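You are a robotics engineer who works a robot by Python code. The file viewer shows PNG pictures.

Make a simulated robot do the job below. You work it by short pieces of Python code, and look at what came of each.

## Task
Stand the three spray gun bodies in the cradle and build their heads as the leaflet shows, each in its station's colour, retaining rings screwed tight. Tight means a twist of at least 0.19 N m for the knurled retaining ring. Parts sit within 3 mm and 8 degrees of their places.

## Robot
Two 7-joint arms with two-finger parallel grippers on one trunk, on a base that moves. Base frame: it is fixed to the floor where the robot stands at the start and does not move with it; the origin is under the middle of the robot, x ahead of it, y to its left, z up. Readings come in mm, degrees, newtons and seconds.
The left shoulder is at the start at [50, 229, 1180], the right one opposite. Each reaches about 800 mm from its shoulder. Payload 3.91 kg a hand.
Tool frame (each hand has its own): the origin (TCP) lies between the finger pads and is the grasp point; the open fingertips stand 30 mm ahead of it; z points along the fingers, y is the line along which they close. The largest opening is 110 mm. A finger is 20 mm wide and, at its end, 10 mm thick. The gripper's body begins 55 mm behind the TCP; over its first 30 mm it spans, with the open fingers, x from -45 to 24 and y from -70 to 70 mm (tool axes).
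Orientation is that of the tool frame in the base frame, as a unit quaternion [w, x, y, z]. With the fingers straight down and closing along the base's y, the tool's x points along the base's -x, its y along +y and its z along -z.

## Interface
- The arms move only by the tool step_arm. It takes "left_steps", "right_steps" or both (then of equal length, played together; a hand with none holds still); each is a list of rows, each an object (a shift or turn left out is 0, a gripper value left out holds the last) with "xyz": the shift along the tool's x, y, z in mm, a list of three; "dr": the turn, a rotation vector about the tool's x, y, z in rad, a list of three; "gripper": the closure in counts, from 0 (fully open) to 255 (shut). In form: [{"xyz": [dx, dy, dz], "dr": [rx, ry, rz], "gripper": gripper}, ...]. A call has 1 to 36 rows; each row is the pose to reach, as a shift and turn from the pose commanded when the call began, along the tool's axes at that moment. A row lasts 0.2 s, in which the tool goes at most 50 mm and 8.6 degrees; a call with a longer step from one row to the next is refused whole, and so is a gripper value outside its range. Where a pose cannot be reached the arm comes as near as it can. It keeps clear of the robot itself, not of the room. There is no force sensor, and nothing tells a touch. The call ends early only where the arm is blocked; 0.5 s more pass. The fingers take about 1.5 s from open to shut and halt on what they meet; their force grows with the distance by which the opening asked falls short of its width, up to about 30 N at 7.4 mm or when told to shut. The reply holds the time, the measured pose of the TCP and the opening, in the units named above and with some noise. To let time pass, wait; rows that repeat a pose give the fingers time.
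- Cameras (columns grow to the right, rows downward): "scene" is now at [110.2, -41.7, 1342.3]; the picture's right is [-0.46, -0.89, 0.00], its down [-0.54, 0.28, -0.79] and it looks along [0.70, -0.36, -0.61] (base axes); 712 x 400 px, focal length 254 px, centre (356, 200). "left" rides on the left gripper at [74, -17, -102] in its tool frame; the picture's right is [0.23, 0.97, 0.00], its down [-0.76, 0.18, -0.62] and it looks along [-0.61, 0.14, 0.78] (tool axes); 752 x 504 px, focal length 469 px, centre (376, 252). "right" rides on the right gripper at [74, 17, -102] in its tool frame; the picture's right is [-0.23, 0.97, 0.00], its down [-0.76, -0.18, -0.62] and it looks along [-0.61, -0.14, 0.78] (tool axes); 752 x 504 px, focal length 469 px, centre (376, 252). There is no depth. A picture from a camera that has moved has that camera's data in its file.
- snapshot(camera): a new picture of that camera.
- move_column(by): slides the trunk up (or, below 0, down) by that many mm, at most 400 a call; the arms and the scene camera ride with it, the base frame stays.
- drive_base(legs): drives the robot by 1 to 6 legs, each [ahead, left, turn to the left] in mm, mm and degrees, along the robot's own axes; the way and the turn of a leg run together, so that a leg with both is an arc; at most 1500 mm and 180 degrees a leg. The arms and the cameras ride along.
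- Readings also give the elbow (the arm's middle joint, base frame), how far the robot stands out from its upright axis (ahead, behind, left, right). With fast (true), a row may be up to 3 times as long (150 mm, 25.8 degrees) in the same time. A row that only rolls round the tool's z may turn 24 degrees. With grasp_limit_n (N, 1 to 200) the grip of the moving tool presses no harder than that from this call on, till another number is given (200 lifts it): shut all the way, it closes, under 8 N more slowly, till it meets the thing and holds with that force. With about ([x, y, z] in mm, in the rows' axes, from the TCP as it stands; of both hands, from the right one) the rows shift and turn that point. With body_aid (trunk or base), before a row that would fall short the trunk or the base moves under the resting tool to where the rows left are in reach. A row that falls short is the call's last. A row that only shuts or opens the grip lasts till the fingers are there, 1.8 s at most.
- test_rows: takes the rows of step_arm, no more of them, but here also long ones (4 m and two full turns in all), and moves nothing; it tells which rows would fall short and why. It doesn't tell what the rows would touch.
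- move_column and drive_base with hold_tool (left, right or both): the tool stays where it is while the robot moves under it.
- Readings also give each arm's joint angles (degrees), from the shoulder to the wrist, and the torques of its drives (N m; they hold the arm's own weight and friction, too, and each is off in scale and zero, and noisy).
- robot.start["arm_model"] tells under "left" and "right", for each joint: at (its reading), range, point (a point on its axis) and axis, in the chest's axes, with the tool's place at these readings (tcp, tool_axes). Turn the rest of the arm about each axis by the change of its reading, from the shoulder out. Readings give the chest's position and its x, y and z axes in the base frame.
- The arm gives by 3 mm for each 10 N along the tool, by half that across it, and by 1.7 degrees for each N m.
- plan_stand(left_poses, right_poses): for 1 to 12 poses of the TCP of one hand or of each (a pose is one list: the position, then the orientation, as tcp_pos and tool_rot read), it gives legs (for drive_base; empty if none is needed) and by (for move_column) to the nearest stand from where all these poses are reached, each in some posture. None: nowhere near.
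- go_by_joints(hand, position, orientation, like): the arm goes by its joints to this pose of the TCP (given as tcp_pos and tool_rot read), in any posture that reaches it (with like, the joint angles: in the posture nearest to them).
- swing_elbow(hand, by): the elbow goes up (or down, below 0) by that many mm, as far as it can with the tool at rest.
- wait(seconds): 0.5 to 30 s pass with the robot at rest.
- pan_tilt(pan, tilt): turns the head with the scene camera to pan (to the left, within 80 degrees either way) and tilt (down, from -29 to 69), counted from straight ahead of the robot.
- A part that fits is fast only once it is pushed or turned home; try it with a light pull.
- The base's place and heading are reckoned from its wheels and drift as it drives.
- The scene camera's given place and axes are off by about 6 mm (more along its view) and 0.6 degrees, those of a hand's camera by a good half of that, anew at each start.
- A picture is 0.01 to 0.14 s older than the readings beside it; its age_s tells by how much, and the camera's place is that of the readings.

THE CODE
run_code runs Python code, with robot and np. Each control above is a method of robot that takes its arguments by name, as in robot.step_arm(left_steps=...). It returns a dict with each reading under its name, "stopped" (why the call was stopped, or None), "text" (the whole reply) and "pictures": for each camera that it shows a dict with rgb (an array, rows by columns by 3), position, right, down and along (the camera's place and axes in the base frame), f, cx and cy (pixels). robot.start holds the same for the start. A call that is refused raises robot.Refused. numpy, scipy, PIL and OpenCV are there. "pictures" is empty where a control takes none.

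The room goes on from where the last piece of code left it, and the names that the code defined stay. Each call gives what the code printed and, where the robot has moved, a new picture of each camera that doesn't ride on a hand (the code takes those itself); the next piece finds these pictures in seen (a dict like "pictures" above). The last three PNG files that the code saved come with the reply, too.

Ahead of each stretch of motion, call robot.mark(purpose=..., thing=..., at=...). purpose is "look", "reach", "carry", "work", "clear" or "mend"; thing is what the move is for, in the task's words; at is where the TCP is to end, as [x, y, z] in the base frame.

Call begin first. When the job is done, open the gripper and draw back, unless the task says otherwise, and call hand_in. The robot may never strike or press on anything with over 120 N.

Request:
begin()

```text
The code runs in /workdir/runs/start0.
time: 0.0
left_tcp_pos: [413.2, -54.1, 1219.2]
left_tool_rot: [0.0, 0.0, 1.0, 0.0]
left_width: 110.1
left_joint angles: [120.4, 2.4, -87.4, 73.0, -61.5, 101.9, -105.7]
left_joint torques: [13.68, 1.95, 5.44, -2.43, 0.07, -0.09, 0.16]
left_elbow: [319.3, 223.2, 1337.9]
right_tcp_pos: [165.0, -571.3, 1097.5]
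right_tool_rot: [0.0, 0.0, 1.0, 0.0]
right_width: 109.9
right_joint angles: [117.7, 12.0, 82.1, 111.6, 64.1, 81.7, 56.4]
right_joint torques: [7.97, -3.32, -5.06, -2.65, -0.07, 0.0, 0.2]
right_elbow: [313.4, -312.8, 1320.8]
trunk travel left (down, up): [-400.0, 103.0]
robot x, y, heading: [-1.6, -1.1, -0.0]
stands out: [458.0, 295.0, 295.0, 641.0]
chest position: [-0.1, 0.3, 1180.9]
chest axes: [[1.0, 0.0, 0.0], [0.0, 1.0, 0.0], [0.0, 0.0, 1.0]]
head pan, tilt: [-27.3, 37.8]
at 0 s; pictures: scene
```

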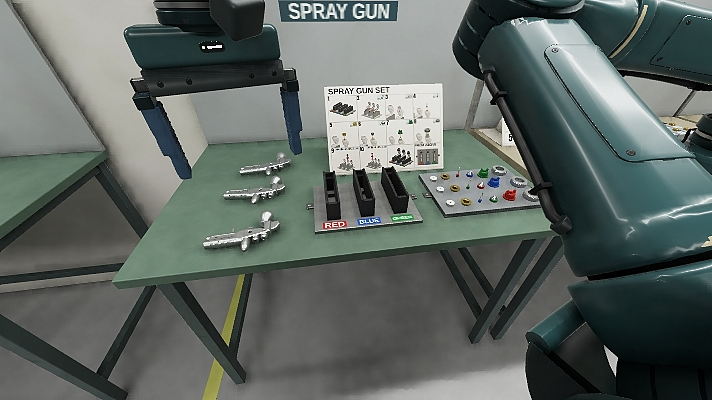

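```python
from PIL import Image
import cv2, json
print(robot.start.keys())
print(robot.start['text'])
print(robot.start['arm_model'])
def save(p,name,scale=1,crop=None):
    im=Image.fromarray(p['rgb'])
    if crop: im=im.crop(crop)
    if scale!=1: im=im.resize((int(im.width*scale),int(im.height*scale)),Image.LANCZOS)
    im.save(name)
P={}
for c in ['scene','left','right']:
    r=robot.snapshot(camera=c)
    P[c]=r['pictures'][c]
    print({k:v for k,v in P[c].items() if k!='rgb'})
save(P['scene'],'s.png',4,(180,70,560,270))
save(P['left'],'l.png',1.5)
save(P['right'],'r.png',1.5)
```

```text
dict_keys(['stopped', 'text', 'time', 'left_tcp_pos', 'left_tool_rot', 'left_width', 'left_joint angles', 'left_joint torques', 'left_elbow', 'right_tcp_pos', 'right_tool_rot', 'right_width', 'right_joint angles', 'right_joint torques', 'right_elbow', 'trunk travel left (down, up)', 'robot x, y, heading', 'stands out', 'chest position', 'chest axes', 'head pan, tilt', 'pictures', 'arm_model'])
time: 0.0
left_tcp_pos: [413.2, -54.1, 1219.2]
left_tool_rot: [0.0, 0.0, 1.0, 0.0]
left_width: 110.1
left_joint angles: [120.4, 2.4, -87.4, 73.0, -61.5, 101.9, -105.7]
left_joint torques: [13.68, 1.95, 5.44, -2.43, 0.07, -0.09, 0.16]
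left_elbow: [319.3, 223.2, 1337.9]
right_tcp_pos: [165.0, -571.3, 1097.5]
right_tool_rot: [0.0, 0.0, 1.0, 0.0]
right_width: 109.9
right_joint angles: [117.7, 12.0, 82.1, 111.6, 64.1, 81.7, 56.4]
right_joint torques: [7.97, -3.32, -5.06, -2.65, -0.07, 0.0, 0.2]
right_elbow: [313.4, -312.8, 1320.8]
trunk travel left (down, up): [-400.0, 103.0]
robot x, y, heading: [-1.6, -1.1, -0.0]
stands out: [458.0, 295.0, 295.0, 641.0]
chest position: [-0.1, 0.3, 1180.9]
chest axes: [[1.0, 0.0, 0.0], [0.0, 1.0, 0.0], [0.0, 0.0, 1.0]]
head pan, tilt: [-27.3, 37.8]
{'left': {'at': [120.44, 2.44, -87.38, 73.01, -61.55, 101.89, -105.66], 'range': [[-66.0, 170.0], [-23.0, 147.0], [-147.0, 147.0], [2.0, 144.0], [-164.0, 164.0], [-115.0, 115.0], [-172.0, 172.0]], 'point': [[50.0, 164.6, 0.0], [50.0, 229.0, 0.0], [130.1, 233.0, 47.1], [317.3, 222.2, 158.1], [359.1, 138.4, 187.2], [413.1, -53.8, 229.3], [413.1, -53.8, 174.3]], 'axis': [[0.0, -1.0, 0.0], [-0.5066, 0.0, 0.8622], [-0.8614, -0.0425, -0.5061], [0.5077, -0.0458, -0.8603], [-0.2646, 0.942, -0.2063], [0.9627, 0.2704, 0.0], [-0.0001, 0.0002, 1.0]], 'slides': [False, False, False, False, False, False, False], 'tcp': [413.1, -53.8, 39.3], 'tool_axes': [[-1.0, -0.0005, -0.0001], [-0.0005, 1.0, -0.0002], [0.0001, -0.0002, -1.0]]}, 'right': {'at': [117.73, 11.96, 82.12, 111.59, 64.07, 81.74, 56.43], 'range': [[-66.0, 170.0], [-23.0, 147.0], [-147.0, 147.0], [2.0, 144.0], [-164.0, 164.0], [-115.0, 115.0], [-172.0, 172.0]], 'point': [[50.0, -164.6, 0.0], [50.0, -229.0, 0.0], [130.5, -248.3, 42.3], [313.5, -312.6, 141.7], [275.3, -402.8, 136.5], [163.7, -571.0, 107.3], [163.7, -571.0, 52.3]], 'axis': [[0.0, -1.0, 0.0], [0.4654, 0.0, -0.8851], [0.8659, -0.2072, 0.4553], [0.4358, -0.1342, -0.89], [-0.5469, -0.8248, -0.1435], [0.8334, -0.5527, 0.0001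], [0.0001, -0.0002, -1.0]], 'slides': [False, False, False, False, False, False, False], 'tcp': [163.8, -571.1, -82.7], 'tool_axes': [[-1.0, -0.0003, -0.0001], [-0.0003, 1.0, -0.0002], [0.0001, -0.0002, -1.0]]}}
{'position': array([ 110.2,  -41.7, 1342.3]), 'right': array([-0.4586, -0.8887,  0.    ]), 'down': array([-0.5447,  0.2811, -0.7901]), 'along': array([ 0.7021, -0.3623, -0.613 ]), 'f': 254.0, 'cx': 356.0, 'cy': 200.0, 'age_s': 0.036}
{'position': array([ 339.3,  -73.6, 1321.6]), 'right': array([-2.279e-01,  9.736e-01,  6.000e-04]), 'down': array([0.7613, 0.1779, 0.6235]), 'along': array([ 0.6071,  0.1426, -0.7817]), 'f': 468.9, 'cx': 376.0, 'cy': 252.0, 'age_s': 0.041}
{'position': array([  88.7, -555.5, 1198.8]), 'right': array([ 2.272e-01,  9.738e-01, -4.000e-04]), 'down': array([ 0.7613, -0.1774,  0.6236]), 'along': array([ 0.6072, -0.142 , -0.7817]), 'f': 468.9, 'cx': 376.0, 'cy': 252.0, 'age_s': 0.031}
at 0 s; pictures: s.png, l.png, r.png
```

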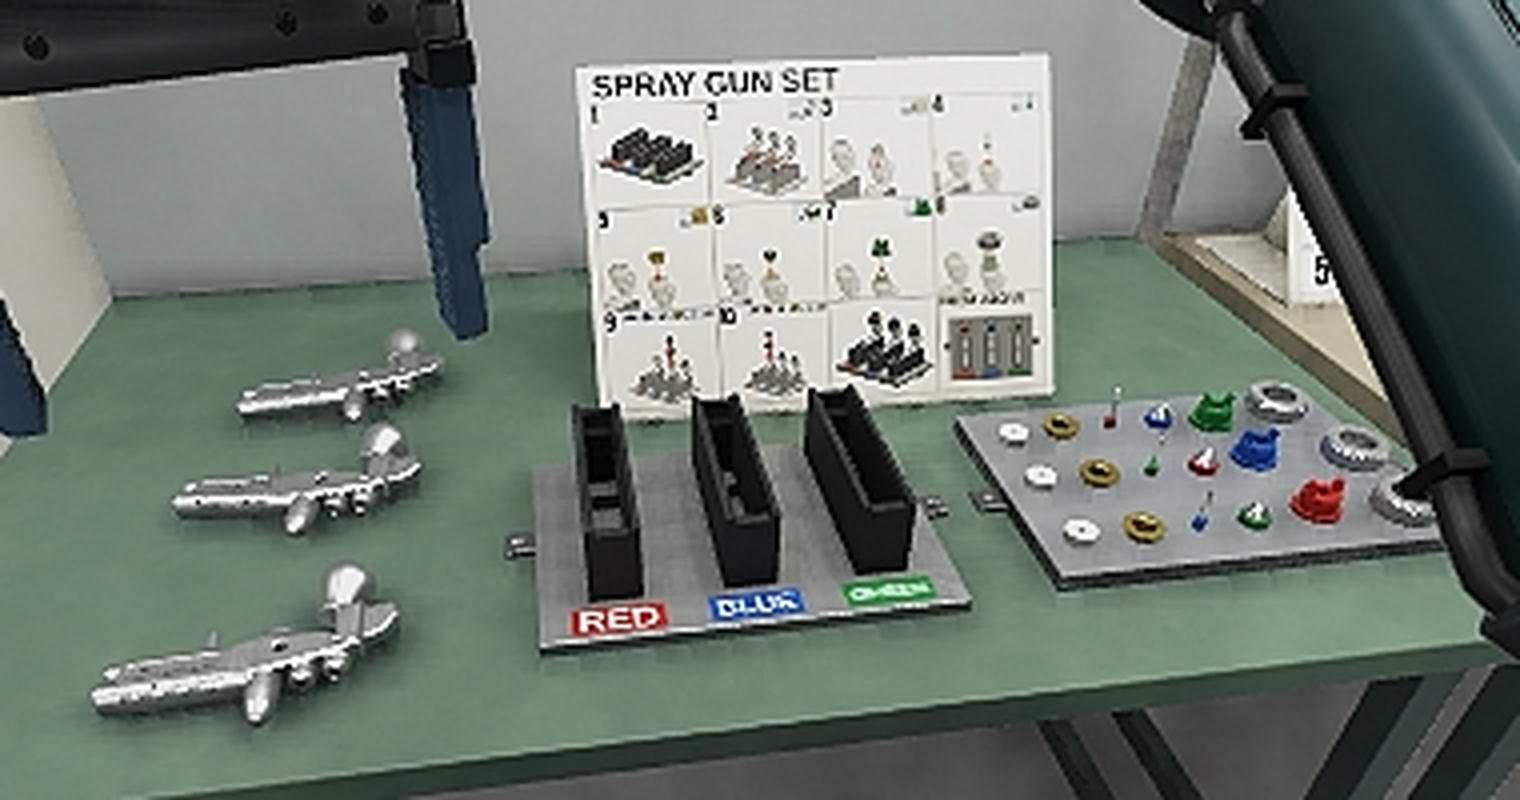

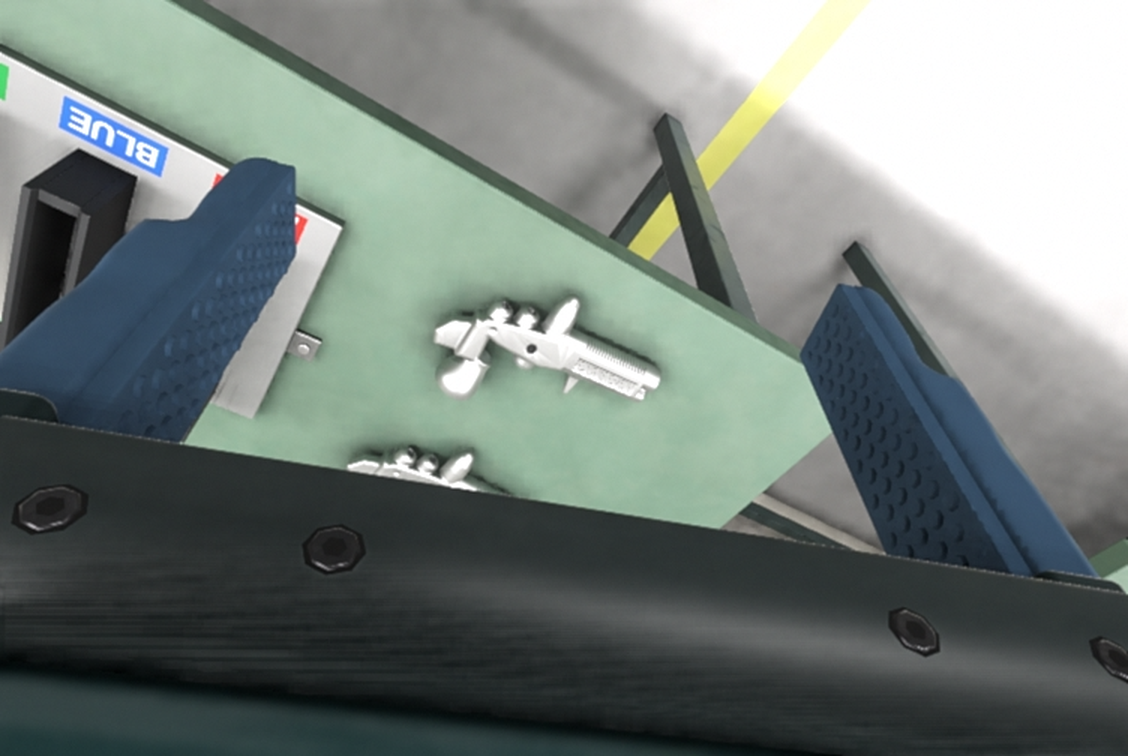

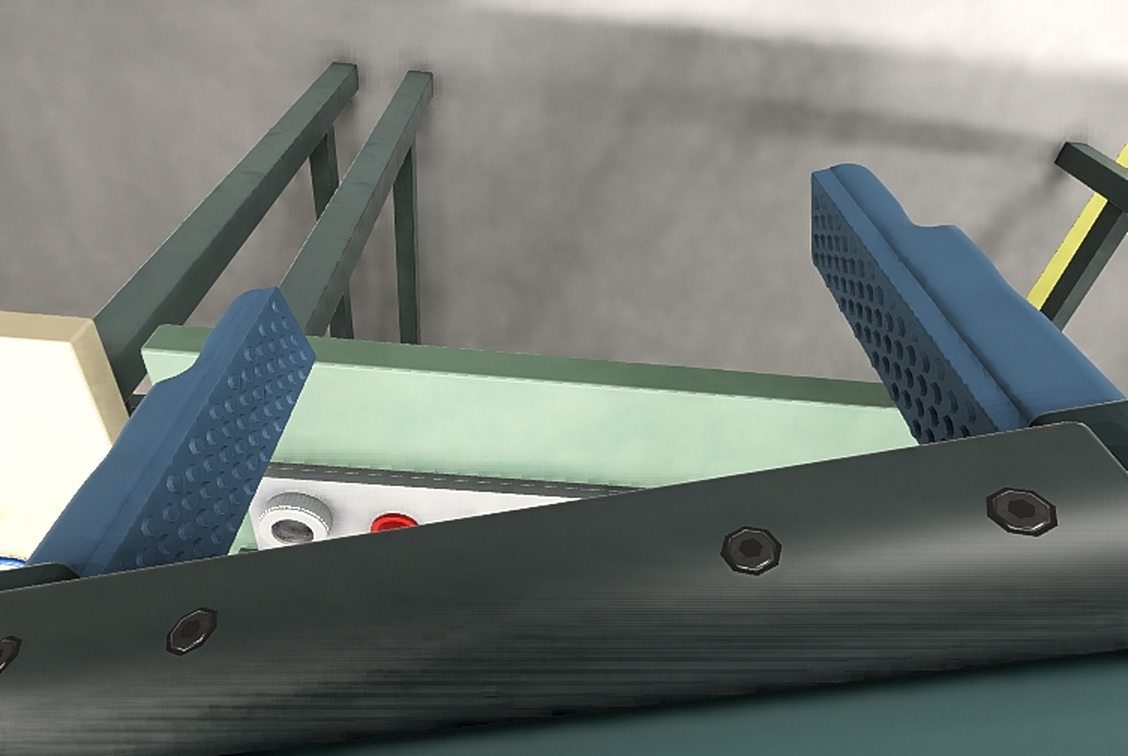

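```python
from scipy.spatial.transform import Rotation as Rot
np.set_printoptions(precision=2,suppress=True,linewidth=160)
def ray(p,u,v):
    d=p['along']+p['right']*(u-p['cx'])/p['f']+p['down']*(v-p['cy'])/p['f']
    return np.array(p['position'],float),d/np.linalg.norm(d)
def onz(p,u,v,z):
    o,d=ray(p,u,v); return o+d*(z-o[2])/d[2]
def proj(p,X):
    X=np.asarray(X,float)-p['position']
    z=X@p['along']
    return np.stack([p['cx']+p['f']*(X@p['right'])/z,p['cy']+p['f']*(X@p['down'])/z],-1)
def tri(*obs):
    A=np.zeros((3,3));b=np.zeros(3)
    for p,u,v in obs:
        o,d=ray(p,u,v);M=np.eye(3)-np.outer(d,d);A+=M;b+=M@o
    X=np.linalg.solve(A,b)
    return X,[float(np.round(np.linalg.norm(proj(p,X)-[u,v]),1)) for p,u,v in obs]
S0=P['scene'];L0=P['left'];R0=P['right']
print(tri((S0,315,232),(L0,230,148)))
print(tri((S0,309.5,205.7),(L0,202.7,231.3)))
print(tri((S0,250.5,231.3),(L0,354,232)))
print('corner',tri((S0,112,283),(L0,574,265)))
print('ring',tri((S0,531,193),(R0,196,348)))
z=850
for n,(u,v) in dict(tFL=(112,282),tFR=(555,231),tBL=(208,144),tBR=(467,130),pFL=(315,232),pFR=(422.5,221),pBL=(313.5,186),lBL=(331,175.5),lBR=(443.5,169.5),trFL=(444.5,215),trBL=(419,174),trBR=(505,167),g1=(243,237),g2=(255,194),g3=(265,167)).items():
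    print(n,[onz(S0,u,v,z)[:2] for z in (800,850,900)])
```

```text
(array([ 601.5 , -172.81,  847.77]), [1.4, 3.6])
(array([ 734.76, -203.3 ,  834.15]), [1.8, 4.7])
(array([683.6 , -17.  , 847.62]), [1.7, 3.4])
corner (array([704.81, 313.89, 801.1 ]), [3.0, 4.2])
ring (array([ 436.  , -839.28,  862.48]), [0.1, 0.2])
tFL [array([714.18, 321.99]), array([658.49, 288.45]), array([602.8 , 254.92])]
tFR [array([ 321.43, -824.66]), array([ 301.95, -752.47]), array([ 282.48, -680.28])]
tBL [array([1456.55,   73.91]), array([1332.42,   63.26]), array([1208.28,   52.6 ])]
tBR [array([ 1004.49, -1177.92]), array([  922.03, -1073.16]), array([ 839.58, -968.4 ])]
pFL [array([ 648.67, -181.31]), array([ 599.02, -168.44]), array([ 549.37, -155.56])]
pFR [array([ 539.52, -498.78]), array([ 499.93, -456.64]), array([ 460.35, -414.5 ])]
pBL [array([ 880.49, -259.87]), array([ 809.47, -239.76]), array([ 738.45, -219.64])]
lBL [array([ 918.19, -346.74]), array([ 843.69, -318.62]), array([ 769.2 , -290.49])]
lBR [array([ 748.16, -776.66]), array([ 689.34, -708.9 ]), array([ 630.52, -641.14])]
trFL [array([ 529.59, -580.45]), array([ 490.92, -530.78]), array([ 452.25, -481.11])]
trBL [array([ 766.63, -664.89]), array([ 706.1 , -607.44]), array([ 645.58, -549.98])]
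trBR [array([  645.59, -1019.45]), array([ 596.23, -929.3 ]), array([ 546.86, -839.15])]
g1 [array([726.  ,  13.43]), array([669.22,   8.34]), array([612.45,   3.26])]
g2 [array([928.96, -55.9 ]), array([853.47, -54.59]), array([777.98, -53.28])]
g3 [array([1106.04, -127.16]), array([1014.23, -119.28]), array([ 922.41, -111.4 ])]
at 0 s; pictures: none, as the robot has not moved
```

```python
import time
from scipy.spatial.transform import Slerp
from scipy.optimize import least_squares
AM=robot.start['arm_model']
ST=dict(robot.start)
def upd(r):
    for k,v in r.items():
        if k not in('pictures',): ST[k]=v
    return r
def q2R(q): return Rot.from_quat([q[1],q[2],q[3],q[0]]).as_matrix()
def R2q(R):
    q=Rot.from_matrix(R).as_quat(); return [float(q[3]),float(q[0]),float(q[1]),float(q[2])]
def pose(h): return np.array(ST[h+'_tcp_pos'],float),q2R(ST[h+'_tool_rot'])
def rv(v): return Rot.from_rotvec(np.asarray(v,float)).as_matrix()
def rz(a): return rv([0,0,np.radians(a)])
def rax(ax,a): 
    ax=np.asarray(ax,float); return rv(ax/np.linalg.norm(ax)*np.radians(a))
def unit(v): v=np.asarray(v,float); return v/np.linalg.norm(v)
def fk(h,q,full=False):
    m=AM[h];R=np.eye(3);t=np.zeros(3);pts=[]
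    for i in range(7):
        p=np.array(m['point'][i]);a=unit(m['axis'][i])
        pts.append(R@p+t)
        Ri=rv(a*np.radians(q[i]-m['at'][i]))
        t=R@(p-Ri@p)+t;R=R@Ri
    pos=R@np.array(m['tcp'])+t;Rt=R@np.array(m['tool_axes']).T
    return (pos,Rt,pts) if full else (pos,Rt)
def ik(h,pos,R,q0,w=0.02):
    lo,hi=np.array(AM[h]['range']).T
    q0=np.clip(np.array(q0,float),lo+2.1,hi-2.1)
    def f(q):
        p,Rt=fk(h,q)
        return np.r_[p-pos,200*Rot.from_matrix(Rt.T@R).as_rotvec(),w*(q-q0)]
    s=least_squares(f,q0,bounds=(lo+2,hi-2),max_nfev=60)
    return s.x,np.linalg.norm(s.fun[:3]),np.degrees(np.linalg.norm(s.fun[3:6])/200)
for h in('left','right'):
    p,R,pts=fk(h,AM[h]['at'],True);print(np.array(pts))
    print(np.linalg.norm(pts[3]-pts[1]),np.linalg.norm(pts[5]-pts[3]))
    for e in (2,10,20,30):
        q=list(AM[h]['at']);q[3]=e;p,R,pts=fk(h,q,True);print(e,np.linalg.norm(pts[5]-pts[1]))
r=robot.snapshot(camera='scene');print(r.keys());print(r['text'])
# averaged scene picture for the leaflet
acc=np.mean([robot.snapshot(camera='scene')['pictures']['scene']['rgb'].astype(float) for i in range(8)],0)
Image.fromarray(acc.astype(np.uint8)).crop((318,80,452,180)).resize((1340,1000),Image.BICUBIC).save('s.png')
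save(L0,'l.png',6,(270,180,460,280))
```

```text
[[ 50.  164.6   0. ]
 [ 50.  229.    0. ]
 [130.1 233.   47.1]
 [317.3 222.2 158.1]
 [359.1 138.4 187.2]
 [413.1 -53.8 229.3]
 [413.1 -53.8 174.3]]
310.63023033825925 300.7043065870524
2 610.6272312955084
10 611.1906654179785
20 607.7097912949353
30 599.6051298458966
[[  50.  -164.6    0. ]
 [  50.  -229.     0. ]
 [ 130.5 -248.3   42.3]
 [ 313.5 -312.6  141.7]
 [ 275.3 -402.8  136.5]
 [ 163.7 -571.   107.3]
 [ 163.7 -571.    52.3]]
310.64465229583465 300.6558830290869
2 610.5979351827068
10 611.1545518207338
20 607.6654212251692
30 599.5528570342591
dict_keys(['stopped', 'text', 'taken', 'pictures'])
taken
at 0 s; pictures: s.png, l.png
```

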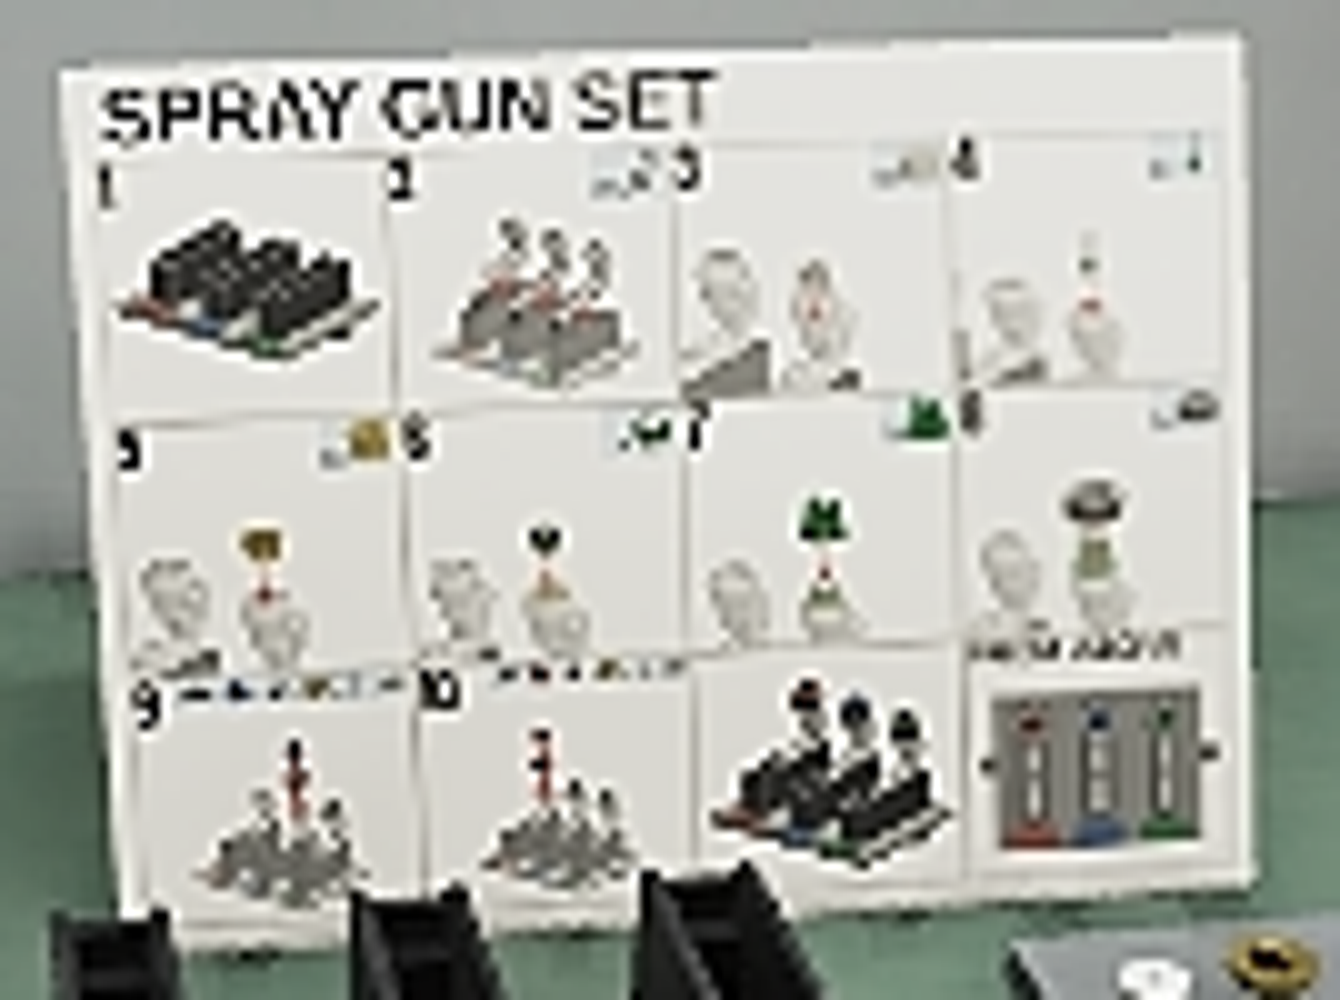

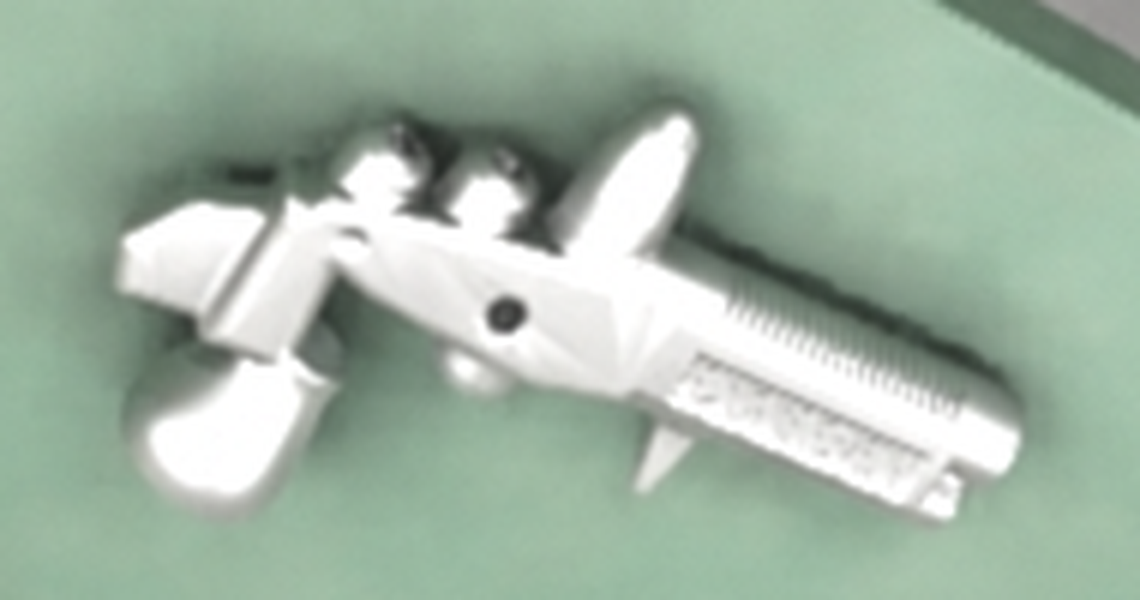

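```python
TH=-19.0
RT=rz(TH)   # table frame -> base frame
def T(d,l,z): return RT@np.array([d,l,z],float)
def Tinv(X): return RT.T@np.asarray(X,float)
D_,L_,Z_=RT[:,0],RT[:,1],RT[:,2]
def frame(z,x):
    z=unit(z);x=np.asarray(x,float);x=unit(x-z*(x@z));return np.stack([x,np.cross(z,x),z],1)
def PP(p,R): return [float(v) for v in p]+R2q(R)
Rp=frame(-Z_,D_);Rc=frame(L_,Z_)
picks=[PP(T(d,170,865),Rp) for d in (660,850,1020)]
places=[PP(T(800,l,960),Rc) for l in (-10,-100,-190)]
for ps in (picks+places,picks[2:],picks[:1]+places[:1],[PP(T(1150,-100,900),Rp)],[PP(T(1050,-100,900),Rp)],[PP(T(950,-100,900),Rp)]):
    try:
        r=robot.plan_stand(right_poses=ps);print(r['text'])
    except Exception as e: print(e)
print(r.keys())
```

```text
legs: [[375.0, 0.0, 0.0], [0.0, 0.0, 15.0]]
by: -200.0
legs: [[375.0, 75.0, 0.0], [0.0, 0.0, 30.0]]
by: -100.0
legs: [[225.0, 0.0, 0.0]]
by: -100.0
legs: None
by: None
legs: [[300.0, -150.0, 0.0], [0.0, 0.0, 60.0]]
by: -100.0
legs: [[375.0, 0.0, 0.0]]
by: 0.0
dict_keys(['stopped', 'text', 'legs', 'by', 'pictures'])
at 0 s; pictures: scene
```

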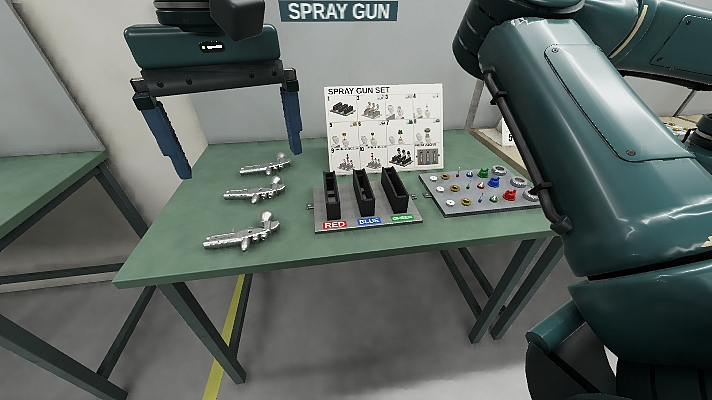

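```python
for n,(u,v) in dict(FL=(240,381),BL=(232,360),FR=(476,342),FR2=(495,338)).items():
    print(n,Tinv(onz(S0,u,v,0)))
print(Tinv(onz(L0,667/1.5,118/1.5,0)),Tinv(onz(R0,420/1.5,75/1.5,0)),Tinv(onz(R0,345/1.5,67/1.5,0)),Tinv(onz(R0,1075/1.5,150/1.5,0)))
for uv in ((112,282),(555,231),(208,144),(467,130)): print(Tinv(onz(S0,*uv,840)))
save(S0,'s.png',3,(0,200,712,400))
```

```text
FL [591.99 454.13   0.  ]
BL [685.98 509.88   0.  ]
FR [ 594.45 -680.68    0.  ]
FR2 [ 598.54 -785.89    0.  ]
[612.39 436.04   0.  ] [ 614.34 -695.82    0.  ] [ 614.34 -815.78    0.  ] [622.88 429.58   0.  ]
[537.05 497.09 840.  ]
[ 538.86 -625.55  840.  ]
[1262.01  503.7   840.  ]
[1243.6  -728.95  840.  ]
at 0 s; pictures: none, as the robot has not moved
```

```python
def snap(c):
    return robot.snapshot(camera=c)['pictures'][c]
robot.mark(purpose='reach',thing='spray gun bodies',at=[425,-631,1097])
r=upd(robot.drive_base(legs=[[260,-60,0]]));print(r['text'])
S1=snap('scene');L1=snap('left');R1=snap('right')
save(S1,'s.png',2);save(L1,'l.png',2);save(R1,'r.png',2)
```

```text
time: 2.2
left_tcp_pos: [671.5, -117.5, 1218.8]
left_tool_rot: [0.0, 0.003, 1.0, 0.0]
left_width: 110.1
left_joint angles: [120.4, 2.4, -87.4, 73.0, -61.6, 101.9, -105.7]
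left_joint torques: [13.6, 2.25, 5.57, -2.51, 0.08, -0.06, 0.14]
left_elbow: [578.3, 156.1, 1336.9]
right_tcp_pos: [419.9, -632.7, 1096.9]
right_tool_rot: [0.001, 0.003, 1.0, 0.0]
right_width: 109.9
right_joint angles: [117.7, 11.9, 82.1, 111.6, 64.1, 81.7, 56.4]
right_joint torques: [8.19, -2.86, -5.09, -2.67, -0.1, 0.01, 0.21]
right_elbow: [570.5, -376.7, 1320.2]
trunk travel left (down, up): [-400.0, 103.0]
robot x, y, heading: [260.7, -61.2, -0.3]
stands out: [458.0, 295.0, 295.0, 641.0]
chest position: [258.9, -61.0, 1179.0]
chest axes: [[1.0, -0.0071, -0.0003], [0.0071, 1.0, 0.0001], [0.0003, -0.0001, 1.0]]
head pan, tilt: [-27.3, 37.8]
at 2 s; pictures: scene, s.png, l.png, r.png
```

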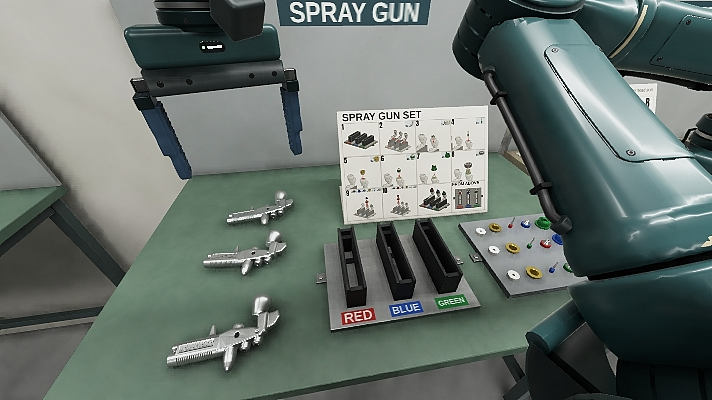

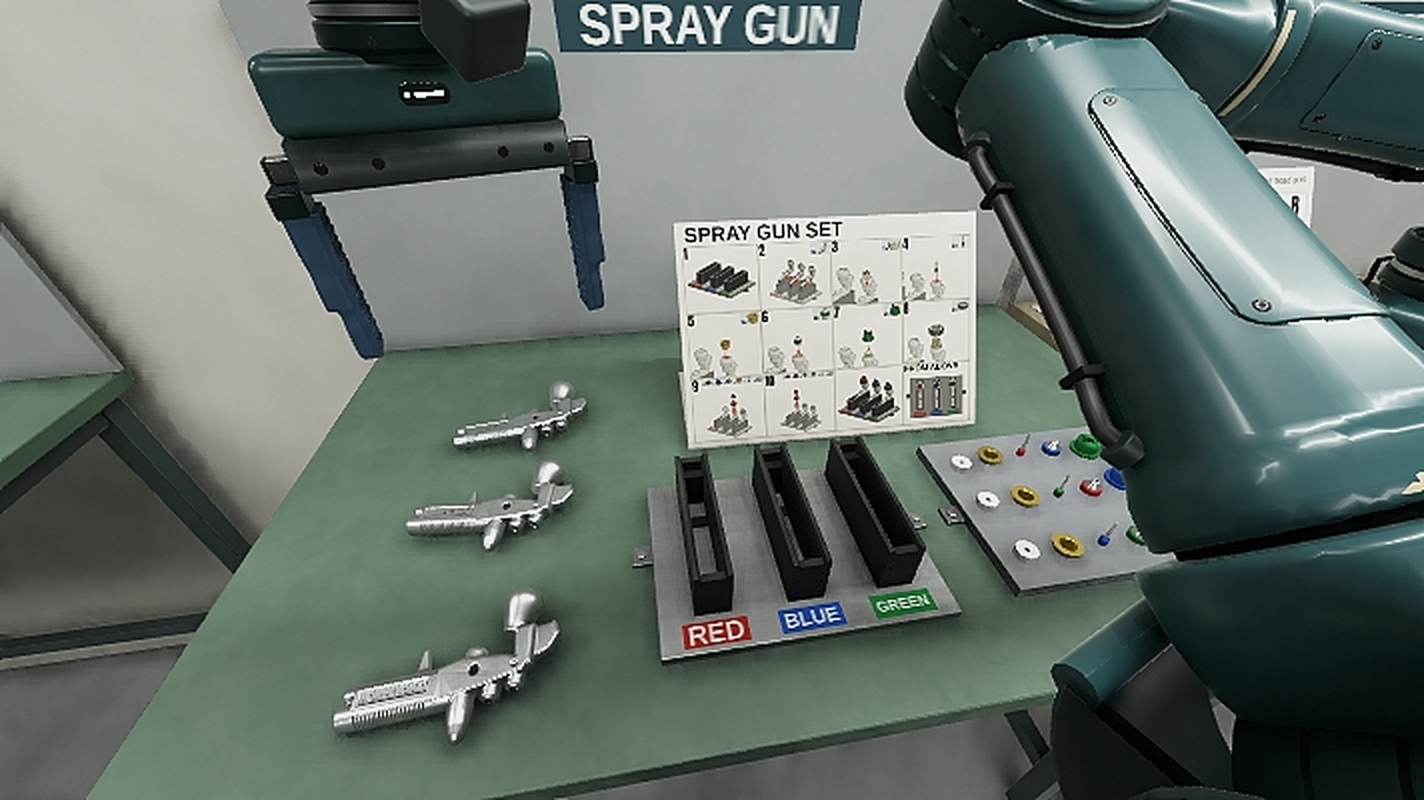

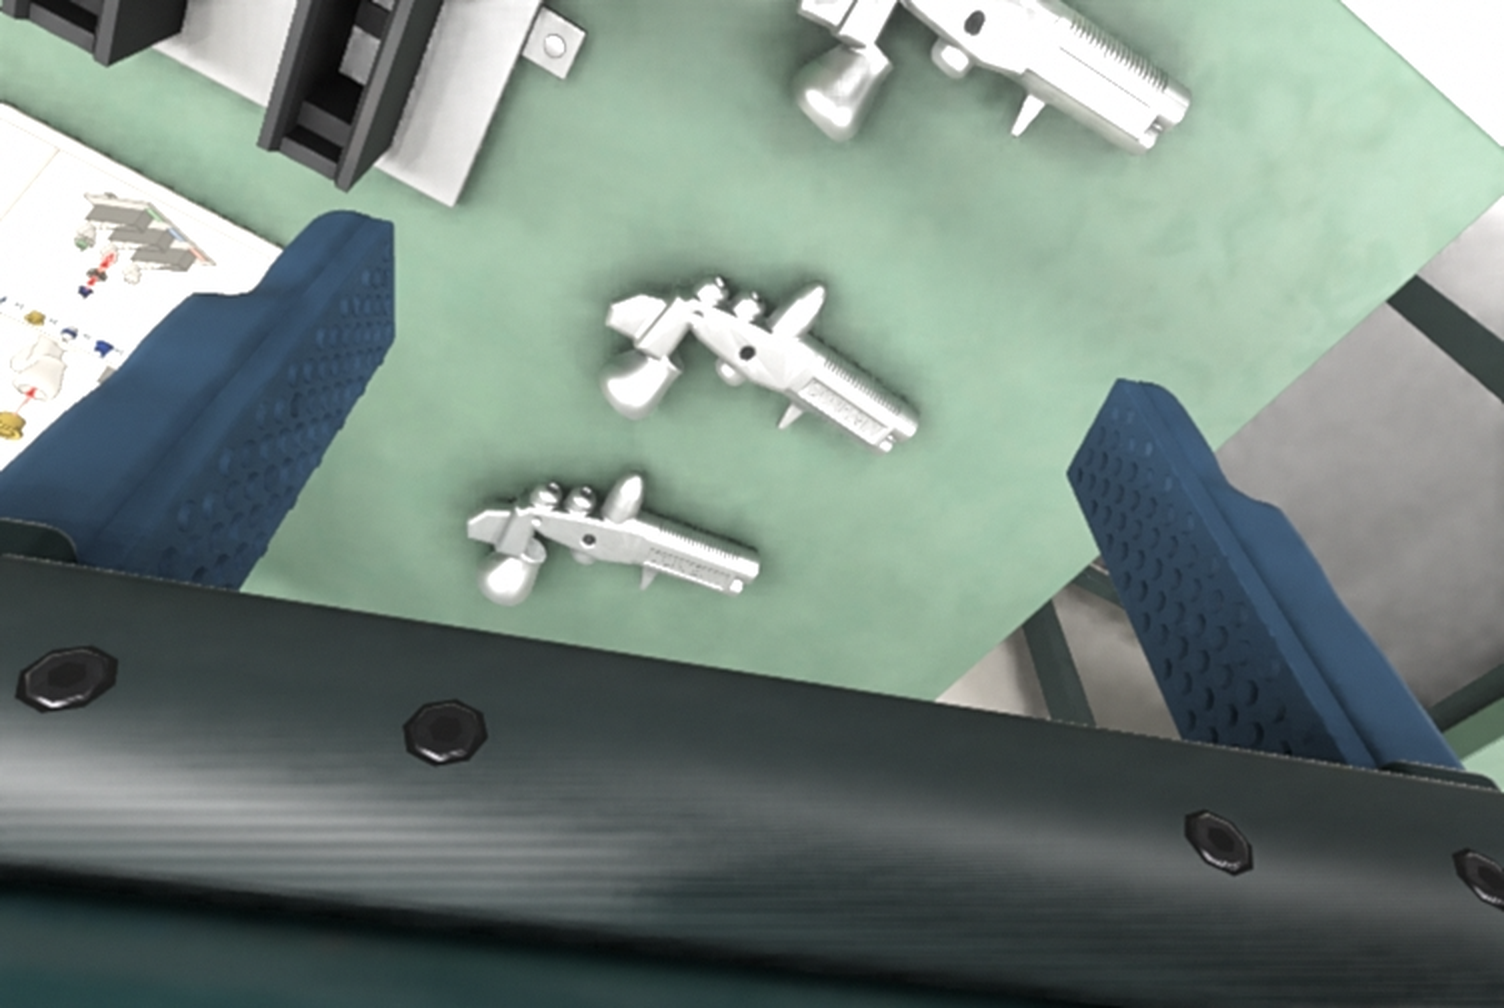

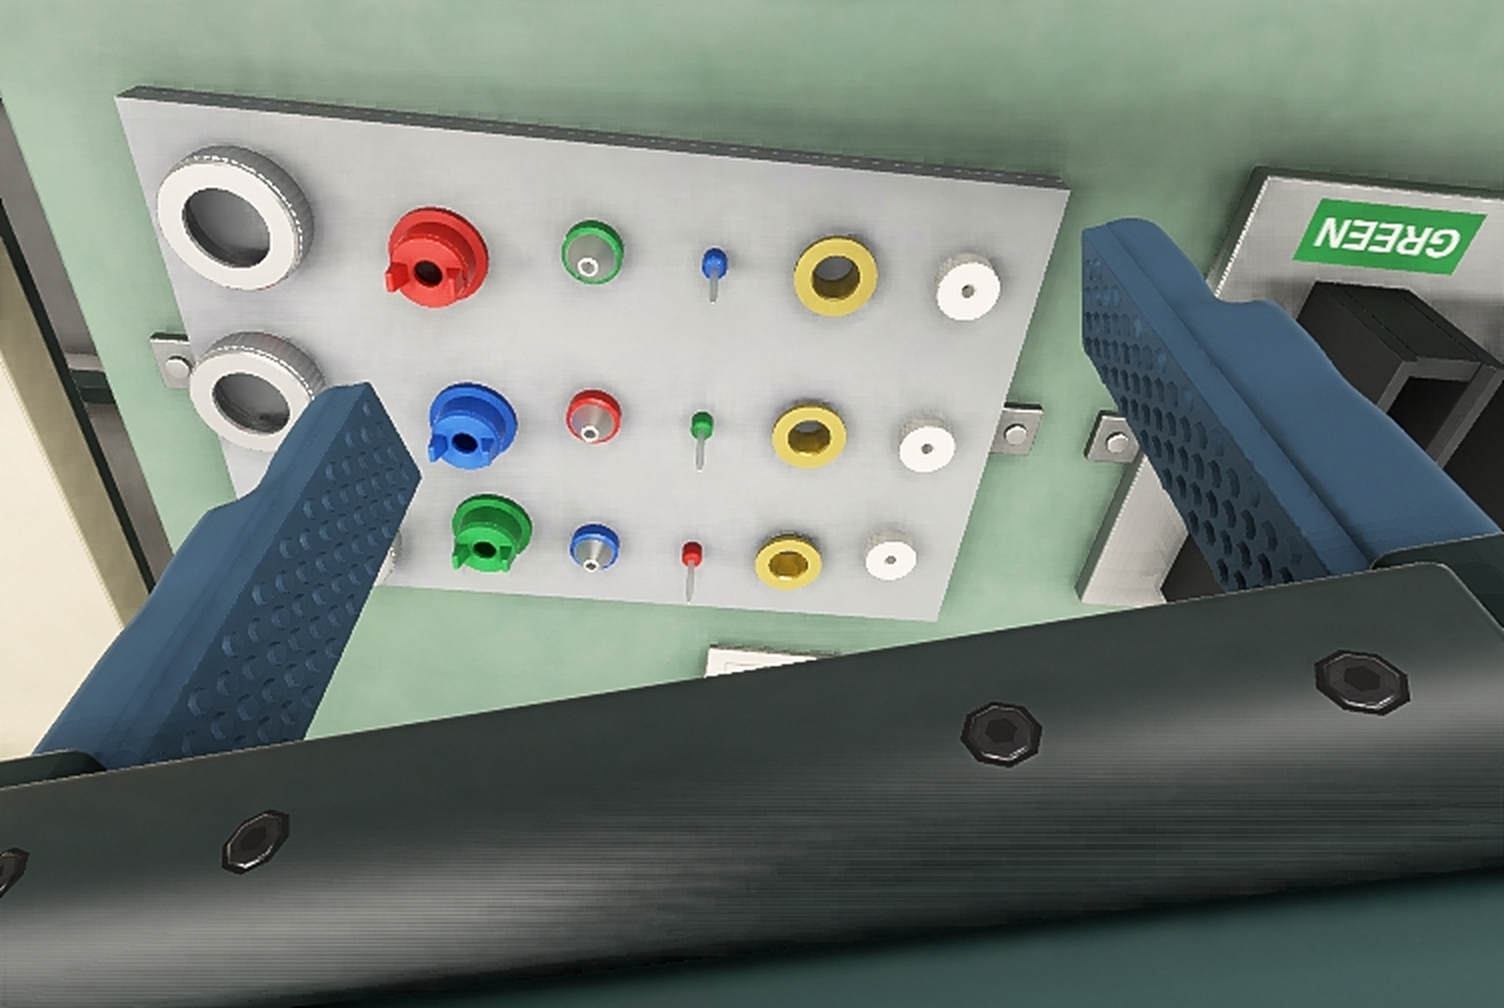

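```python
def t2(*obs):
    X,e=tri(*[(p,u/2-.25,v/2-.25) for p,u,v in obs]);return Tinv(X),e
print('plateFR',t2((S1,961,611),(R1,1267,179),(S0,845,442)))
print('trayFL',t2((S1,1014,588),(R1,1070,190),(S0,889,430)))
print('trayBL',t2((S1,917,447),(R1,936,620),(S0,838,348)))
print('plateBL',t2((S1,648,489),(L1,454,206),(S0,627,372)))
print('tab',t2((S1,641,557),(L1,553,46),(L0,405,463)))
print('g1hole',t2((S1,473,669),(L1,974,22),(L0,708,464)))
print('g2hole',t2((S1,507,506),(L1,747,352)))
print('g3hole',t2((S1,530,413),(L1,588,540)))
print('redtop BL',t2((S1,706,453),(L1,262,145)),t2((S1,675,455),(L1,342,189)))
print('leafBR',t2((S1,975,424),(R1,709,647),(S0,887,339)))
print('leafTL',t2((S1,672,224),(S0,648,174)),t2((S1,977,211),(S0,885,167)))
print('white',t2((S1,1027,549),(R1,967,290)))
def ortho(p,z,d0,d1,l0,l1,s=3):
    dd,ll=np.meshgrid(np.arange(d1,d0,-1/s),np.arange(l1,l0,-1/s),indexing='ij')
    X=np.stack([dd,ll,np.full_like(dd,z)],-1)@RT.T
    uv=proj(p,X).astype(np.float32)
    im=cv2.remap(p['rgb'],uv[...,0],uv[...,1],cv2.INTER_CUBIC)
    return im
def grid(im,d0,d1,l0,l1,s,step=20):
    im=im.copy()
    for d in np.arange(np.ceil(d0/step)*step,d1,step):
        y=int(round((d1-d)*s));cv2.line(im,(0,y),(12,y),(255,0,0),1);cv2.putText(im,str(int(d)),(14,y+4),0,.4,(255,0,0),1)
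        for l in np.arange(np.ceil(l0/step)*step,l1,step):
            cv2.circle(im,(int(round((l1-l)*s)),y),1,(255,0,255),-1)
    for l in np.arange(np.ceil(l0/step)*step,l1,step):
        x=int(round((l1-l)*s));cv2.line(im,(x,0),(x,12),(255,0,0),1);cv2.putText(im,str(int(l)),(x-12,24),0,.4,(255,0,0),1)
    return im
def osave(p,name,z,d0,d1,l0,l1,s=3,step=20):
    Image.fromarray(grid(ortho(p,z,d0,d1,l0,l1,s),d0,d1,l0,l1,s,step)).save(name)
osave(L1,'l.png',850,600,1080,-60,360,2.5)
osave(S1,'s.png',850,560,1080,-300,360,2.2)
osave(L0,'r.png',850,560,720,100,360,5)
```

```text
plateFR (array([ 624.47, -270.6 ,  850.62]), [2.6, 7.4, 0.8])
trayFL (array([ 637.72, -341.39,  851.65]), [1.2, 3.7, 0.3])
trayBL (array([ 861.76, -342.3 ,  853.39]), [1.5, 3.7, 0.2])
plateBL (array([837.67,  35.1 , 854.01]), [1.3, 4.4, 0.7])
tab (array([743.3 ,  44.79, 850.94]), [3.9, 2.9, 4.9])
g1hole (array([632.77, 198.16, 869.67]), [5.7, 3.1, 5.2])
g2hole (array([833.64, 206.59, 852.61]), [1.9, 3.8])
g3hole (array([982.63, 187.38, 880.78]), [3.2, 7.1])
redtop BL (array([825.3 , -39.88, 916.42]), [1.1, 3.6]) (array([823.25,  -3.53, 921.05]), [1.7, 5.1])
leafBR (array([ 904.34, -458.09,  841.56]), [1.1, 4.6, 1.1])
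leafTL (array([1069.7 ,  -27.96, 1110.32]), [0.1, 0.1]) (array([1040.13, -451.3 , 1115.48]), [0.4, 0.3])
white (array([ 672.88, -374.55,  867.65]), [1.7, 4.4])
at 2 s; pictures: l.png, s.png, r.png
```

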